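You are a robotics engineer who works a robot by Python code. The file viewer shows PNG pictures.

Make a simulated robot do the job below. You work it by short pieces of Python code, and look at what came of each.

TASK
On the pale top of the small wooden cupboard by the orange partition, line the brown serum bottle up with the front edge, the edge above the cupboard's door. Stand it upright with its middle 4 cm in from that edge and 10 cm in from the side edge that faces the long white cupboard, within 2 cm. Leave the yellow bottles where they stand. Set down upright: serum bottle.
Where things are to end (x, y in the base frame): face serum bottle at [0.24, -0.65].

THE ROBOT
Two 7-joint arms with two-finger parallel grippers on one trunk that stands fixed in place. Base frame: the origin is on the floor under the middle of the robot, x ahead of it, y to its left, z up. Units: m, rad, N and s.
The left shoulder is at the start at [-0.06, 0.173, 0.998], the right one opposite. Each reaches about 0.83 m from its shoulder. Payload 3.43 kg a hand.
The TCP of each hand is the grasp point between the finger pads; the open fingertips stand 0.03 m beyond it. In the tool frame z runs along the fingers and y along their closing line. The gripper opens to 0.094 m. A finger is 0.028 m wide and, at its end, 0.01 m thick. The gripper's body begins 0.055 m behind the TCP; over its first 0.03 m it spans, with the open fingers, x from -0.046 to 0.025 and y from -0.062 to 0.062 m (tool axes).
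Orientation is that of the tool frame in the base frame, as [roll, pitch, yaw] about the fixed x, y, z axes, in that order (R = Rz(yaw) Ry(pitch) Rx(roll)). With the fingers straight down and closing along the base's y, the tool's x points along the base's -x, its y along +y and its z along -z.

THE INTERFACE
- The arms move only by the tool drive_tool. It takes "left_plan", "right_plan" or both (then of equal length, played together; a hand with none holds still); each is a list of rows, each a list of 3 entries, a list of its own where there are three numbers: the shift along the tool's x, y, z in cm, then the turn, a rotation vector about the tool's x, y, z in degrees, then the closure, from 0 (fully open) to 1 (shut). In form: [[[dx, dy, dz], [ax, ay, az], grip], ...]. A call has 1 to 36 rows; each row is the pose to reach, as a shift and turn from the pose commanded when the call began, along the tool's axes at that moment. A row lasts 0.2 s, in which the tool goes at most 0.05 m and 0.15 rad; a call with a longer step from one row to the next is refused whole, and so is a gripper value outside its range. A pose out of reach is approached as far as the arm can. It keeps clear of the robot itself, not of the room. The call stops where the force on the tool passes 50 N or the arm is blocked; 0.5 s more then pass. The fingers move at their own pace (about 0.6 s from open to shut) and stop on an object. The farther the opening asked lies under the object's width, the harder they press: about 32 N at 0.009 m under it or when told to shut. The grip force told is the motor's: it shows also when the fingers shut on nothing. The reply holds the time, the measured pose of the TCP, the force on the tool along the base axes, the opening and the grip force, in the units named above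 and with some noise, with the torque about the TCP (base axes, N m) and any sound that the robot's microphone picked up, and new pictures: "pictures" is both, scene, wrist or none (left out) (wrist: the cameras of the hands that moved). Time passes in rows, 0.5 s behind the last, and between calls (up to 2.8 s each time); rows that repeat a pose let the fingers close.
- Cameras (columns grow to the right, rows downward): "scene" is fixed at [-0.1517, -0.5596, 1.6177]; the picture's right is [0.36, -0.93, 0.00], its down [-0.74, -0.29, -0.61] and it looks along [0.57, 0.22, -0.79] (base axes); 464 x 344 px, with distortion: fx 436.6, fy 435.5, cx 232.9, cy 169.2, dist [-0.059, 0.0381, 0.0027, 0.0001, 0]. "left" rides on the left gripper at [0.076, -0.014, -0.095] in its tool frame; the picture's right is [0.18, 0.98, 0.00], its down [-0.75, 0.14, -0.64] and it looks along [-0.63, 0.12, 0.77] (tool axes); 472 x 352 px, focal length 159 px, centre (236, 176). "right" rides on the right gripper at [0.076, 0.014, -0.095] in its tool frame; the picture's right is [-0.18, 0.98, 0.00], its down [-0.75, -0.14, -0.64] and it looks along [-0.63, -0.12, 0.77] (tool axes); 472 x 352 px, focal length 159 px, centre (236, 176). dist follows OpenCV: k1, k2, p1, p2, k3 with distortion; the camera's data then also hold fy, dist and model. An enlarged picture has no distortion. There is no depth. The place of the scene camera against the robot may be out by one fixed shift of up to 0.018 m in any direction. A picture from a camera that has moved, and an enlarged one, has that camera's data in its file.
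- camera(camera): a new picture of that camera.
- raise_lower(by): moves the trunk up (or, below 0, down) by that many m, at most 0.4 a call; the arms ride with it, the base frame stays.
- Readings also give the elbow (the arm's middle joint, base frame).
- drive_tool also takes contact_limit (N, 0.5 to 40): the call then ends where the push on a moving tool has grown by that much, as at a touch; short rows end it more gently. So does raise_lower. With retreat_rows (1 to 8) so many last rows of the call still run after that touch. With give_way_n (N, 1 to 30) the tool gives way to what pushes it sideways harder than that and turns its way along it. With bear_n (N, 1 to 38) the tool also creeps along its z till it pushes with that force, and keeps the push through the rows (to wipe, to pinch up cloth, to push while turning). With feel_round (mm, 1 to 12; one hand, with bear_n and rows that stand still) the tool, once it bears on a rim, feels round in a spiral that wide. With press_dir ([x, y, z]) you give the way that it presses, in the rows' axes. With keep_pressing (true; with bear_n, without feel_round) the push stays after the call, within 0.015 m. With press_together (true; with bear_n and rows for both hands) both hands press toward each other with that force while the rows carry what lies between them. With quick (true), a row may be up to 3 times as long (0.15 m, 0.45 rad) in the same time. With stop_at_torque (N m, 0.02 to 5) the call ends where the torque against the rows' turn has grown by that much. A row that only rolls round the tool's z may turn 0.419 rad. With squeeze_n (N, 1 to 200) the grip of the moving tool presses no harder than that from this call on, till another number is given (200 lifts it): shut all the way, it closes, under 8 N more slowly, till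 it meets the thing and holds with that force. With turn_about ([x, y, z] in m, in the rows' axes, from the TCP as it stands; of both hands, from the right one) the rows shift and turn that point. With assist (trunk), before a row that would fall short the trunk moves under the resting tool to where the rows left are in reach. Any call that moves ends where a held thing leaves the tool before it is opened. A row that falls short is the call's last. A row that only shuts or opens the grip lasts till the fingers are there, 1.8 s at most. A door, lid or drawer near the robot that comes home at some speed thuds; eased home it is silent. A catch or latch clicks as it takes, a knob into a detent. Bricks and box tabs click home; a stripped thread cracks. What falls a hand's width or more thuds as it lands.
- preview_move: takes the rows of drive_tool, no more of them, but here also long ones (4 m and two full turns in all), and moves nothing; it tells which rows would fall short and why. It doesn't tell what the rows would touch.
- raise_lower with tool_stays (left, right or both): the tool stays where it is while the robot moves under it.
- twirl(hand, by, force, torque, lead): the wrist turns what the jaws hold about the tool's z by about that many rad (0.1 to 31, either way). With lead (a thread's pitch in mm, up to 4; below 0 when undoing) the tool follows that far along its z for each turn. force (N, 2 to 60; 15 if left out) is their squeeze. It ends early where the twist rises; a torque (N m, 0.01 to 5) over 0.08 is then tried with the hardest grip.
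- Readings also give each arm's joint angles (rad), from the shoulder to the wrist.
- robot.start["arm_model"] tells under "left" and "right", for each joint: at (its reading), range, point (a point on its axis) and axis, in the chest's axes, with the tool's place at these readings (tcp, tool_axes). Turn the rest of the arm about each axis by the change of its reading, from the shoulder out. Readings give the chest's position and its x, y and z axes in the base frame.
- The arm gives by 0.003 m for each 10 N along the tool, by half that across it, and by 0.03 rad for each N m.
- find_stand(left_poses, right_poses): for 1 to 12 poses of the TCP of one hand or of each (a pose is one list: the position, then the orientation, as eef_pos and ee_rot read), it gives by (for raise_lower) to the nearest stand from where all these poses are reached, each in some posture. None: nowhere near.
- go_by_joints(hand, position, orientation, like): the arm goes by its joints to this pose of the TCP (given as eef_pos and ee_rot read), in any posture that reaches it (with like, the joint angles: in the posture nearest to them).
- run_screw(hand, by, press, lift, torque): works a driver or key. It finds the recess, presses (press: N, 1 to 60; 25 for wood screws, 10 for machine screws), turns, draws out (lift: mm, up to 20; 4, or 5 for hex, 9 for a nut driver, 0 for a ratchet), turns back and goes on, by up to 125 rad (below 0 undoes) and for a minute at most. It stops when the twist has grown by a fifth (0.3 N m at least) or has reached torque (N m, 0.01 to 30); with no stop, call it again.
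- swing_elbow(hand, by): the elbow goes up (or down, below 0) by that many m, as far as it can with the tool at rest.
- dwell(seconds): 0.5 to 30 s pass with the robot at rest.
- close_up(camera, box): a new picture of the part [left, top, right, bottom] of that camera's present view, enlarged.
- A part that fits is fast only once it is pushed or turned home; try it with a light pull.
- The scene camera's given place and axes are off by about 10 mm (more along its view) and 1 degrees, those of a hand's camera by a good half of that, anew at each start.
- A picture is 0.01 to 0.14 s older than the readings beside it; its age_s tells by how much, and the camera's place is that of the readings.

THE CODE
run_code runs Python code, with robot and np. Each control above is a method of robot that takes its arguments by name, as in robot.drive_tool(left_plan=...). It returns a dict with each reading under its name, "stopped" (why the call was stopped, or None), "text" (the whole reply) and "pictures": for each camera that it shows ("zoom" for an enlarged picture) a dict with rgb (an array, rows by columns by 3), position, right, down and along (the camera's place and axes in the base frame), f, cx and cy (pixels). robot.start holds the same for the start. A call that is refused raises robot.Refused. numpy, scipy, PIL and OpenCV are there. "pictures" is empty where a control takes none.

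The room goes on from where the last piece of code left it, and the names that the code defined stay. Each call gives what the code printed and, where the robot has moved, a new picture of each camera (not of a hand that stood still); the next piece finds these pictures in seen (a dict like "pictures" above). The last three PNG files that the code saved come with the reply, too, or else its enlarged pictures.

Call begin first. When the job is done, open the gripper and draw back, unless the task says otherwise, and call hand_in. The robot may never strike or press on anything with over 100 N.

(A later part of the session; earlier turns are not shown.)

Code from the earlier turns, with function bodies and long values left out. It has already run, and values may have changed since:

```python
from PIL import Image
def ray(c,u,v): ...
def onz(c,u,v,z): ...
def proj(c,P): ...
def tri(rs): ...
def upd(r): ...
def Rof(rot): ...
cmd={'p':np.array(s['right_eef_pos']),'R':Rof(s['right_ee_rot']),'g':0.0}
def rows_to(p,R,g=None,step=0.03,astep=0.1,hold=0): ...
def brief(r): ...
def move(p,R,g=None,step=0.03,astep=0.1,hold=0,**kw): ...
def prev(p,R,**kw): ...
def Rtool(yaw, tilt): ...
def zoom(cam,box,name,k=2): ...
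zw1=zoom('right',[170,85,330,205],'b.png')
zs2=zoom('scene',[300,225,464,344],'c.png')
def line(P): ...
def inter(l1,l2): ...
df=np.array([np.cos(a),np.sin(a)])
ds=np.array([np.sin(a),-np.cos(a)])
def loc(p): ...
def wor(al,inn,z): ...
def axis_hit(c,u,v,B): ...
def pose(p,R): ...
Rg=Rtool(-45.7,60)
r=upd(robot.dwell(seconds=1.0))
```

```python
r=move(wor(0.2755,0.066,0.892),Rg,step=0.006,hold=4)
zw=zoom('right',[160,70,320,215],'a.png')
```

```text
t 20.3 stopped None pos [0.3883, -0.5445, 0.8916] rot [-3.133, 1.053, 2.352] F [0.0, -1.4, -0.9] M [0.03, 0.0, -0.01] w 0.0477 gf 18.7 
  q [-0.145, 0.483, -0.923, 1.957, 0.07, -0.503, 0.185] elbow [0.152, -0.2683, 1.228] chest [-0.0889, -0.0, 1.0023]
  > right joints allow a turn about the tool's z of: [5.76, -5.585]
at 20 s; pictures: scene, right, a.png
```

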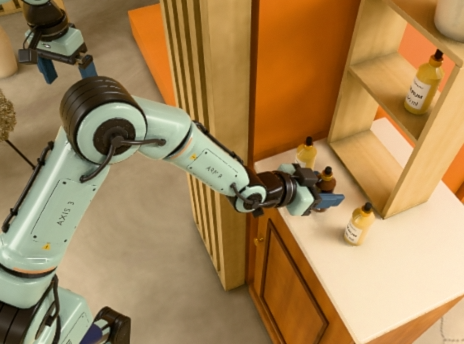

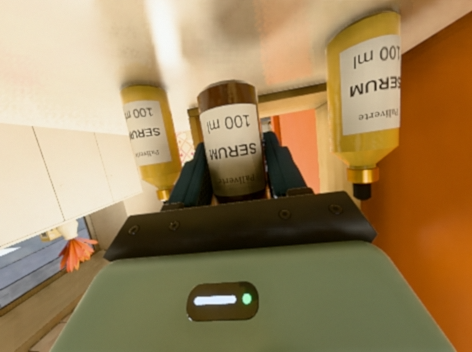

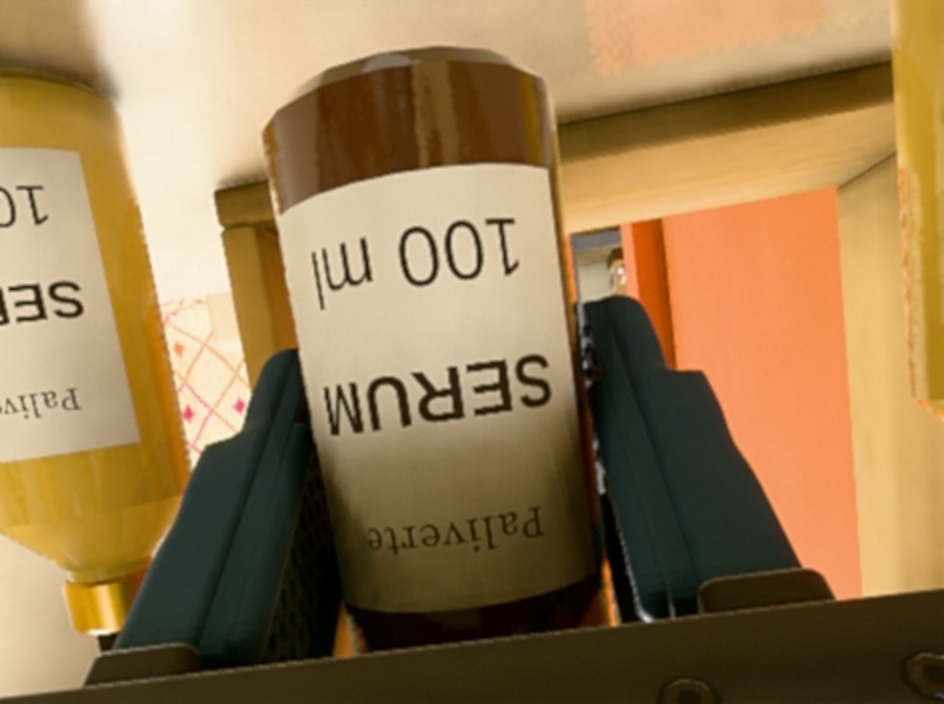

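```python
r=move(wor(0.2755,0.02,0.90),Rg,step=0.01,hold=1)
pv=prev(wor(0.10,0.02,0.90),Rg,step=0.012)
if 'every row is in reach' in pv['text']:
    r=move(wor(0.10,0.02,0.90),Rg,step=0.012,hold=1)
    r=move(wor(0.10,0.041,0.88),Rg,step=0.007,hold=3)
    W5=robot.camera(camera='right')['pictures']['right']
    Image.fromarray(W5['rgb']).resize((944,704),Image.BICUBIC).save('a.png')
    zs=zoom('scene',[280,225,440,344],'b.png')
```

```text
t 21.8 stopped None pos [0.3566, -0.5123, 0.9002] rot [-3.134, 1.054, 2.349] F [-0.6, -0.4, -1.3] M [-0.02, 0.02, -0.01] w 0.0477 gf 18.9 
  q [-0.295, 0.391, -1.011, 2.138, 0.145, -0.585, 0.082] elbow [0.1202, -0.263, 1.252] chest [-0.089, 0.0001, 1.0023]
  > right joints allow a turn about the tool's z of: [3.491, -5.411]
every row is in reach
t 25.2 stopped None pos [0.2322, -0.6343, 0.901] rot [-3.136, 1.051, 2.349] F [0.1, 0.0, -1.9] M [0.01, -0.02, 0.02] w 0.0477 gf 18.4 
  q [0.293, 0.286, -0.895, 2.094, -0.593, -0.703, 0.506] elbow [0.0797, -0.3338, 1.2432] chest [-0.0889, -0.0001, 1.0023]
  > right joints allow a turn about the tool's z of: [2.793, -5.411]
t 26.8 stopped None pos [0.2465, -0.6501, 0.8805] rot [-3.134, 1.052, 2.349] F [0.1, -1.4, -1.2] M [-0.07, -0.03, -0.04] w 0.0477 gf 18.4 
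  q [0.347, 0.396, -0.859, 2.007, -0.581, -0.728, 0.565] elbow [0.1047, -0.3415, 1.2218] chest [-0.0889, -0.0, 1.0023]
  > right joints allow a turn about the tool's z of: [5.76, -5.411]
at 27 s; pictures: scene, right, a.png, b.png
```

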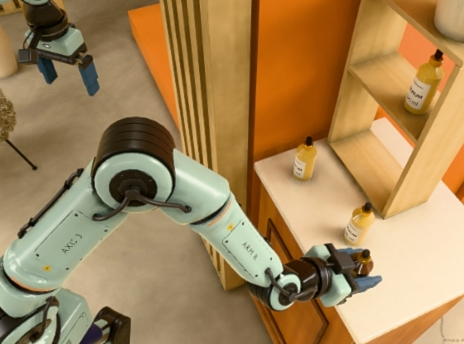

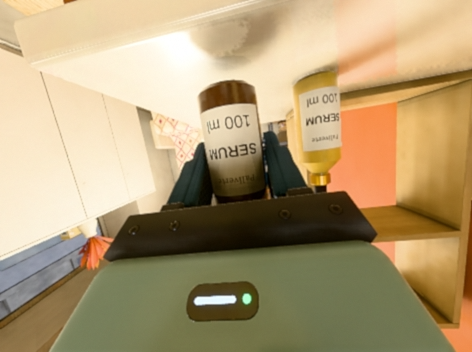

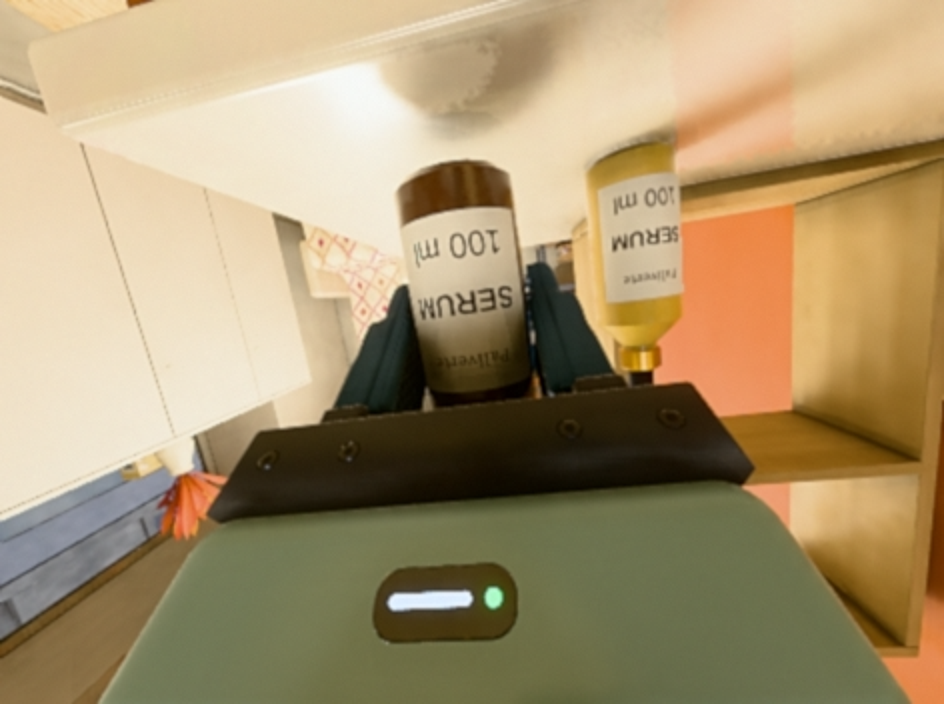

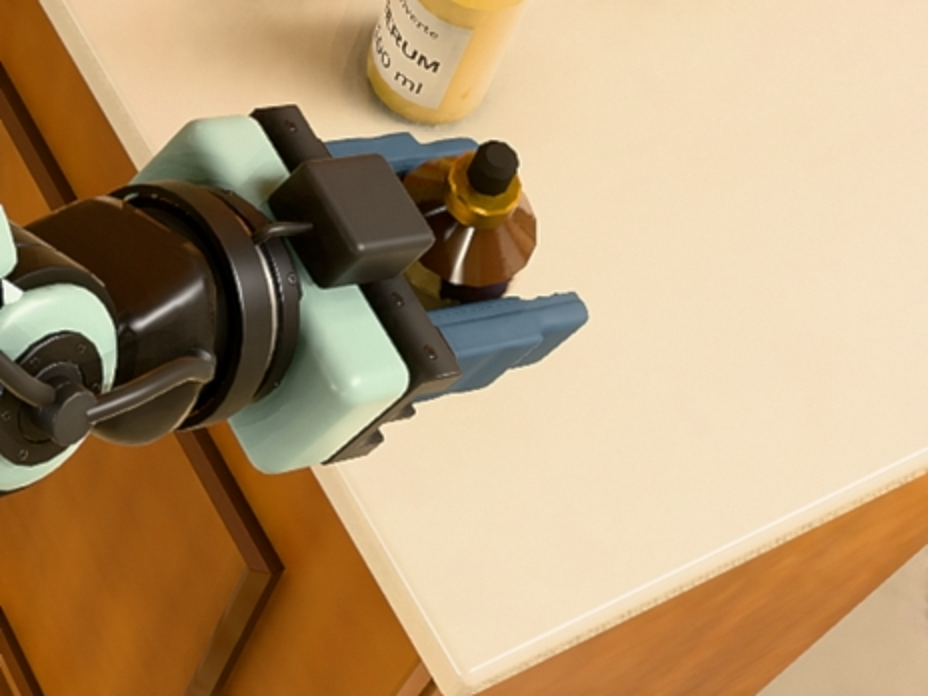

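```python
print('corner',loc(onz(W5,31,63,0.802)), loc(onz(W5,262,0,0.802)), tri([ray(W5,31,63),ray(zs2,340,668),ray(zw1,90,143)]))
r=move(wor(0.10,0.040,0.868),Rg,step=0.004,hold=2)
r=move(wor(0.10,0.040,0.858),Rg,step=0.001,hold=1,contact_limit=3)
r=upd(robot.dwell(seconds=0.6)); brief(r); print(loc(r['right_eef_pos']))
zw=zoom('right',[160,70,320,215],'a.png')
```

```text
corner [0.0021 0.0079] [0.1281 0.0069] (array([ 0.1503, -0.6925,  0.7997]), [0.0035533164237371035, 0.0031140931554773624, 0.0022308583847447674])
t 28.1 stopped None pos [0.2462, -0.6499, 0.8682] rot [-3.134, 1.054, 2.351] F [-0.1, 0.7, -1.3] M [0.01, 0.01, 0.04] w 0.0477 gf 18.7 
  q [0.344, 0.443, -0.878, 2.007, -0.565, -0.768, 0.579] elbow [0.1129, -0.3438, 1.2106] chest [-0.089, -0.0, 1.002]
  > right joints allow a turn about the tool's z of: [5.76, -5.411]
!! resync
t 30.5 stopped stopped in row 9 (right hand): the force on the tool changed by as much as was asked; the commanded pose now lies on the row's line, as far along as the tool got pos [0.2462, -0.65, 0.8633] rot [-3.134, 1.054, 2.351] F [-0.7, -0.1, -1.1] M [-0.05, -0.03, 0.01] w 0.0477 gf 19.2 
  q [0.354, 0.461, -0.871, 2.004, -0.557, -0.784, 0.579] elbow [0.1204, -0.345, 1.2066] chest [-0.089, 0.0001, 1.002]
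  > right joints allow a turn about the tool's z of: [5.76, -5.411]
  > stopped in row 9 (right hand): the force on the tool changed by as much as was asked; the commanded pose now lies on the row's line, as far along as the tool got
t 31.1 stopped None pos [0.2462, -0.65, 0.8633] rot [-3.134, 1.054, 2.351] F [1.1, 0.1, 0.7] M [-0.01, -0.03, -0.02] w 0.0477 gf 19.2 
  q [0.354, 0.461, -0.871, 2.004, -0.557, -0.784, 0.579] elbow [0.1204, -0.345, 1.2066] chest [-0.089, 0.0001, 1.002]
[0.099  0.0421]
at 31 s; pictures: scene, right, a.png
```

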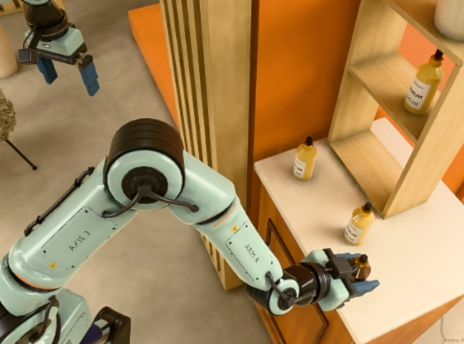

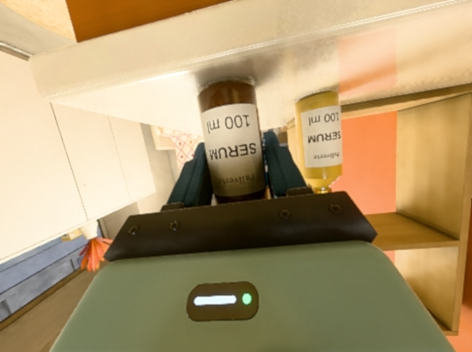

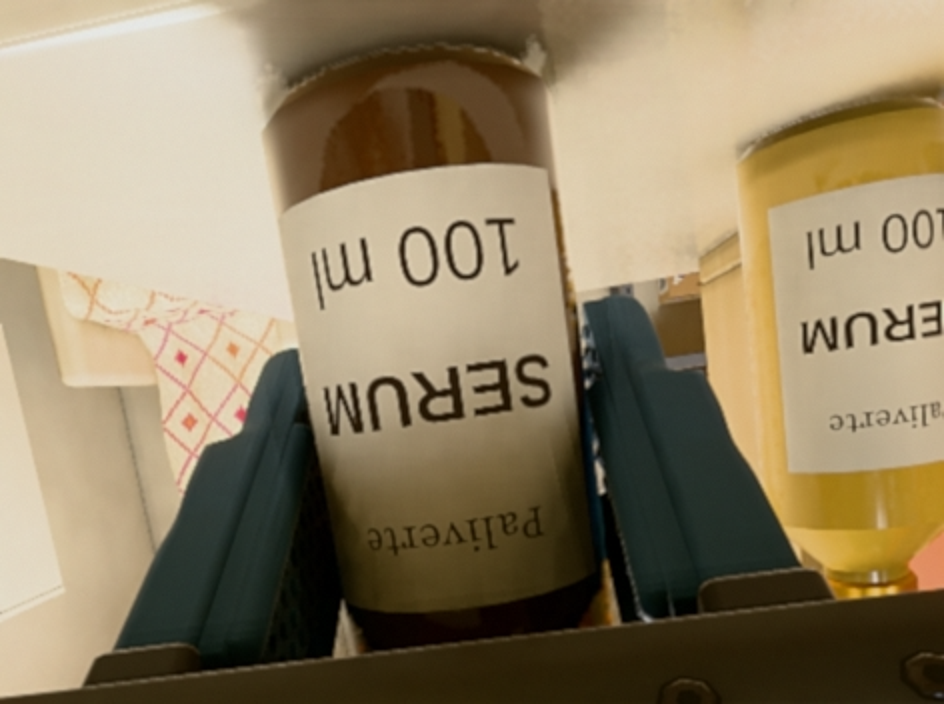

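```python
rows=[[[0,0,0],[0,0,0],g] for g in (0.5,0.45,0.4,0.33,0.26,0.2,0.2,0.2)]
r=upd(robot.drive_tool(right_plan=rows)); cmd['g']=0.2; brief(r)
```

```text
t 33.0 stopped None pos [0.2461, -0.65, 0.8635] rot [-3.137, 1.045, 2.348] F [0.2, -0.5, 0.7] M [0.03, -0.03, 0.01] w 0.0758 gf 0.1 
  q [0.356, 0.457, -0.869, 2.002, -0.567, -0.773, 0.586] elbow [0.1174, -0.3496, 1.2093] chest [-0.089, 0.0001, 1.002]
  > right joints allow a turn about the tool's z of: [5.76, -5.411]
at 33 s; pictures: scene, right
```

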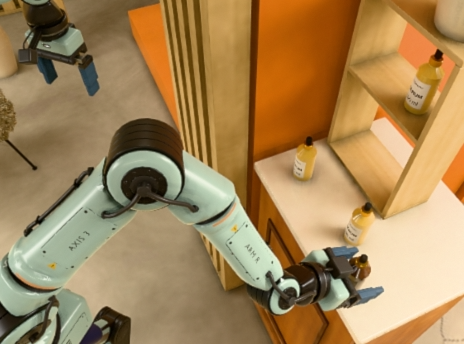

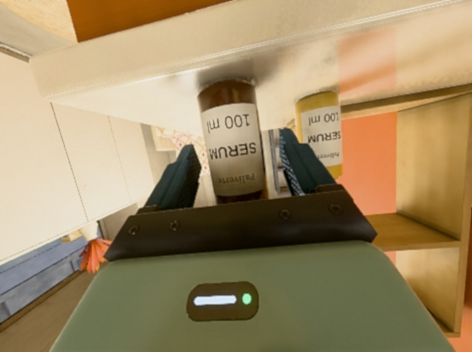

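```python
r=move(wor(0.10,-0.045,0.91),Rg,step=0.012,hold=1)
r=move(wor(0.10,-0.10,0.99),Rtool(-40,45),g=0.0,step=0.02,hold=3)
W6=robot.camera(camera='right')['pictures']['right']
zw6=zoom('right',[110,50,330,215],'a.png')
zs6=zoom('scene',[300,221,464,344],'b.png')
zs7=zoom('scene',[240,125,400,245],'c.png')
```

```text
t 35.3 stopped None pos [0.1844, -0.5863, 0.9117] rot [-3.141, 1.04, 2.345] F [-0.3, -0.5, 0.1] M [-0.01, -0.02, 0.04] w 0.0758 gf 0.0 
  q [0.208, 0.082, -0.969, 2.327, -0.56, -0.719, 0.304] elbow [0.0219, -0.318, 1.277] chest [-0.0891, 0.0001, 1.002]
  > right joints allow a turn about the tool's z of: [2.618, -5.411]
t 37.0 stopped None pos [0.1464, -0.5474, 0.9905] rot [3.136, 0.779, 2.438] F [0.0, -0.6, -0.4] M [-0.01, 0.03, -0.02] w 0.0938 gf 0.1 
  q [0.131, -0.51, -0.775, 2.267, -0.707, 0.159, 0.175] elbow [-0.154, -0.2776, 1.2904] chest [-0.089, -0.0, 1.002]
  > right joints allow a turn about the tool's z of: [4.712, -3.665]
at 37 s; pictures: scene, right, a.png, b.png, c.png
```

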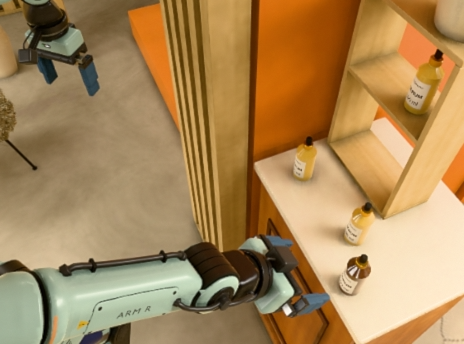

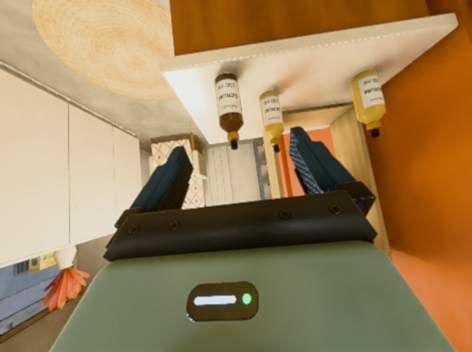

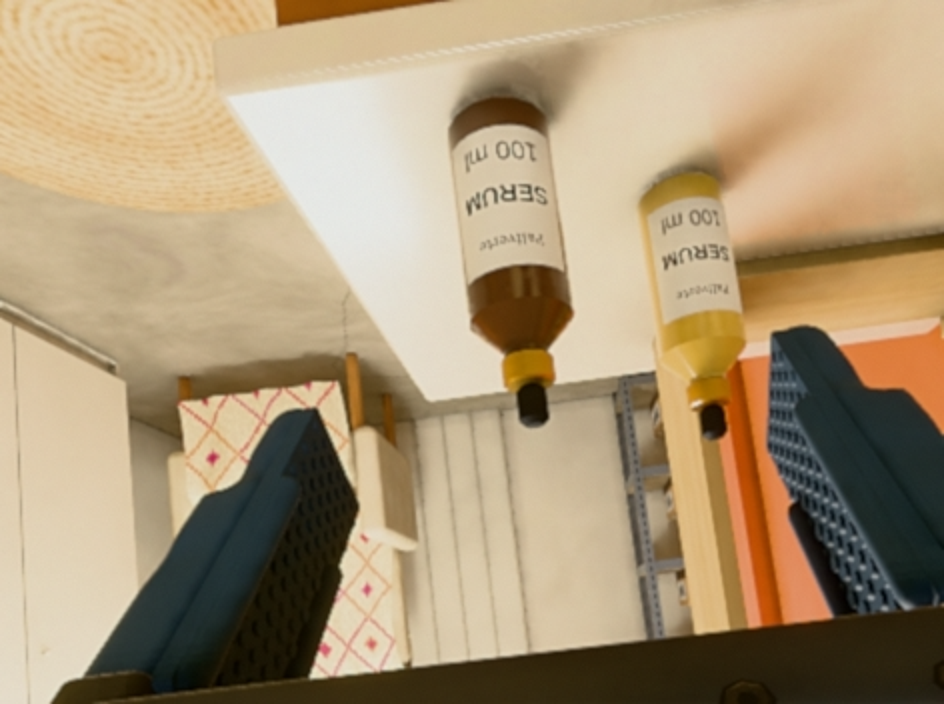

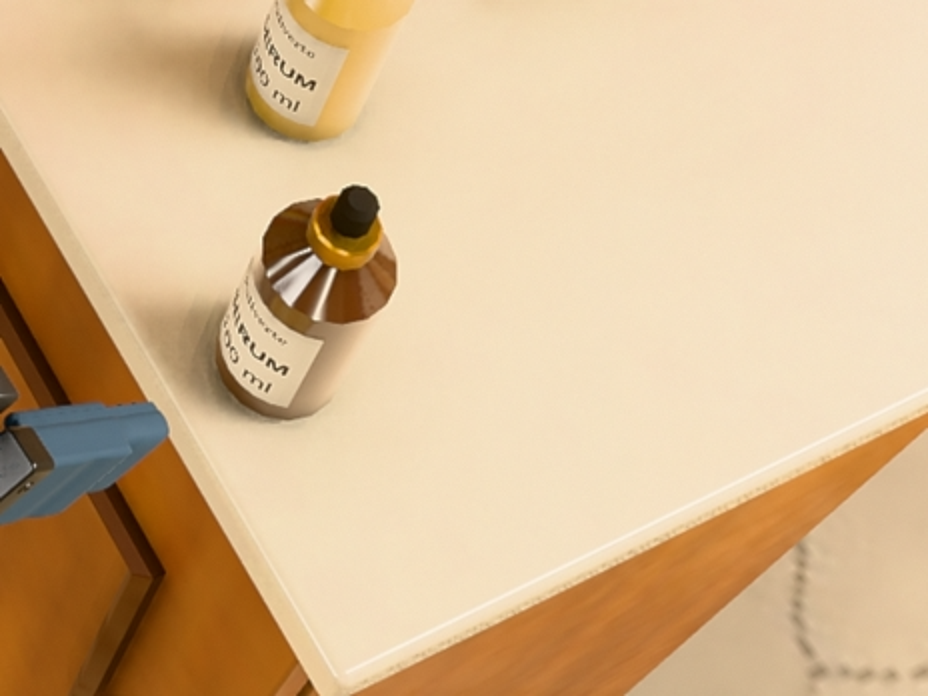

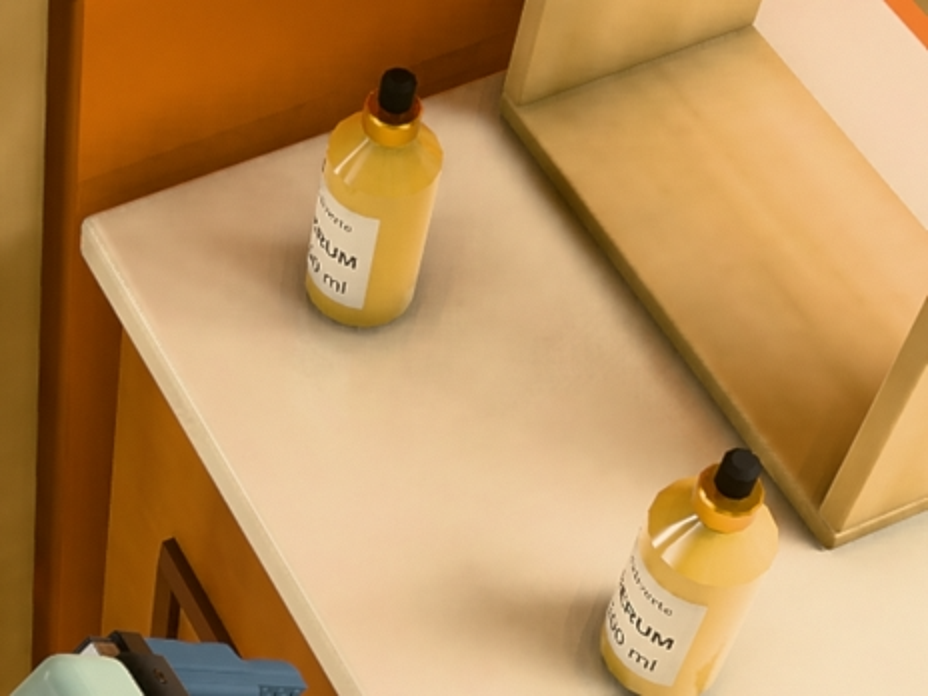

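```python
top,e=tri([ray(zw6,534,420),ray(zs6,358,198)]); cor,e2=tri([ray(zw6,220,93),ray(zs6,338,682)])
print('top',top,e,'corner',cor,e2)
d=top[:2]-cor[:2]; print('from side',d@df,'from front',d@ds)
print('yellow near',tri([ray(zw6,714,435),ray(zs7,741,459)]))
```

```text
top [ 0.2444 -0.6479  0.933 ] [0.001062152602199184, 0.001062152602199231] corner [ 0.148  -0.6921  0.8029] [0.003393574554310977, 0.0033935745543109902]
from side 0.09981624313987156 from front 0.03577445708589913
yellow near (array([ 0.3522, -0.6348,  0.9348]), [0.0005775090137609818, 0.0005775090137608814])
at 37 s; pictures: none, as the robot has not moved
```

Request:
hand_in()

```text
Handed in.
```

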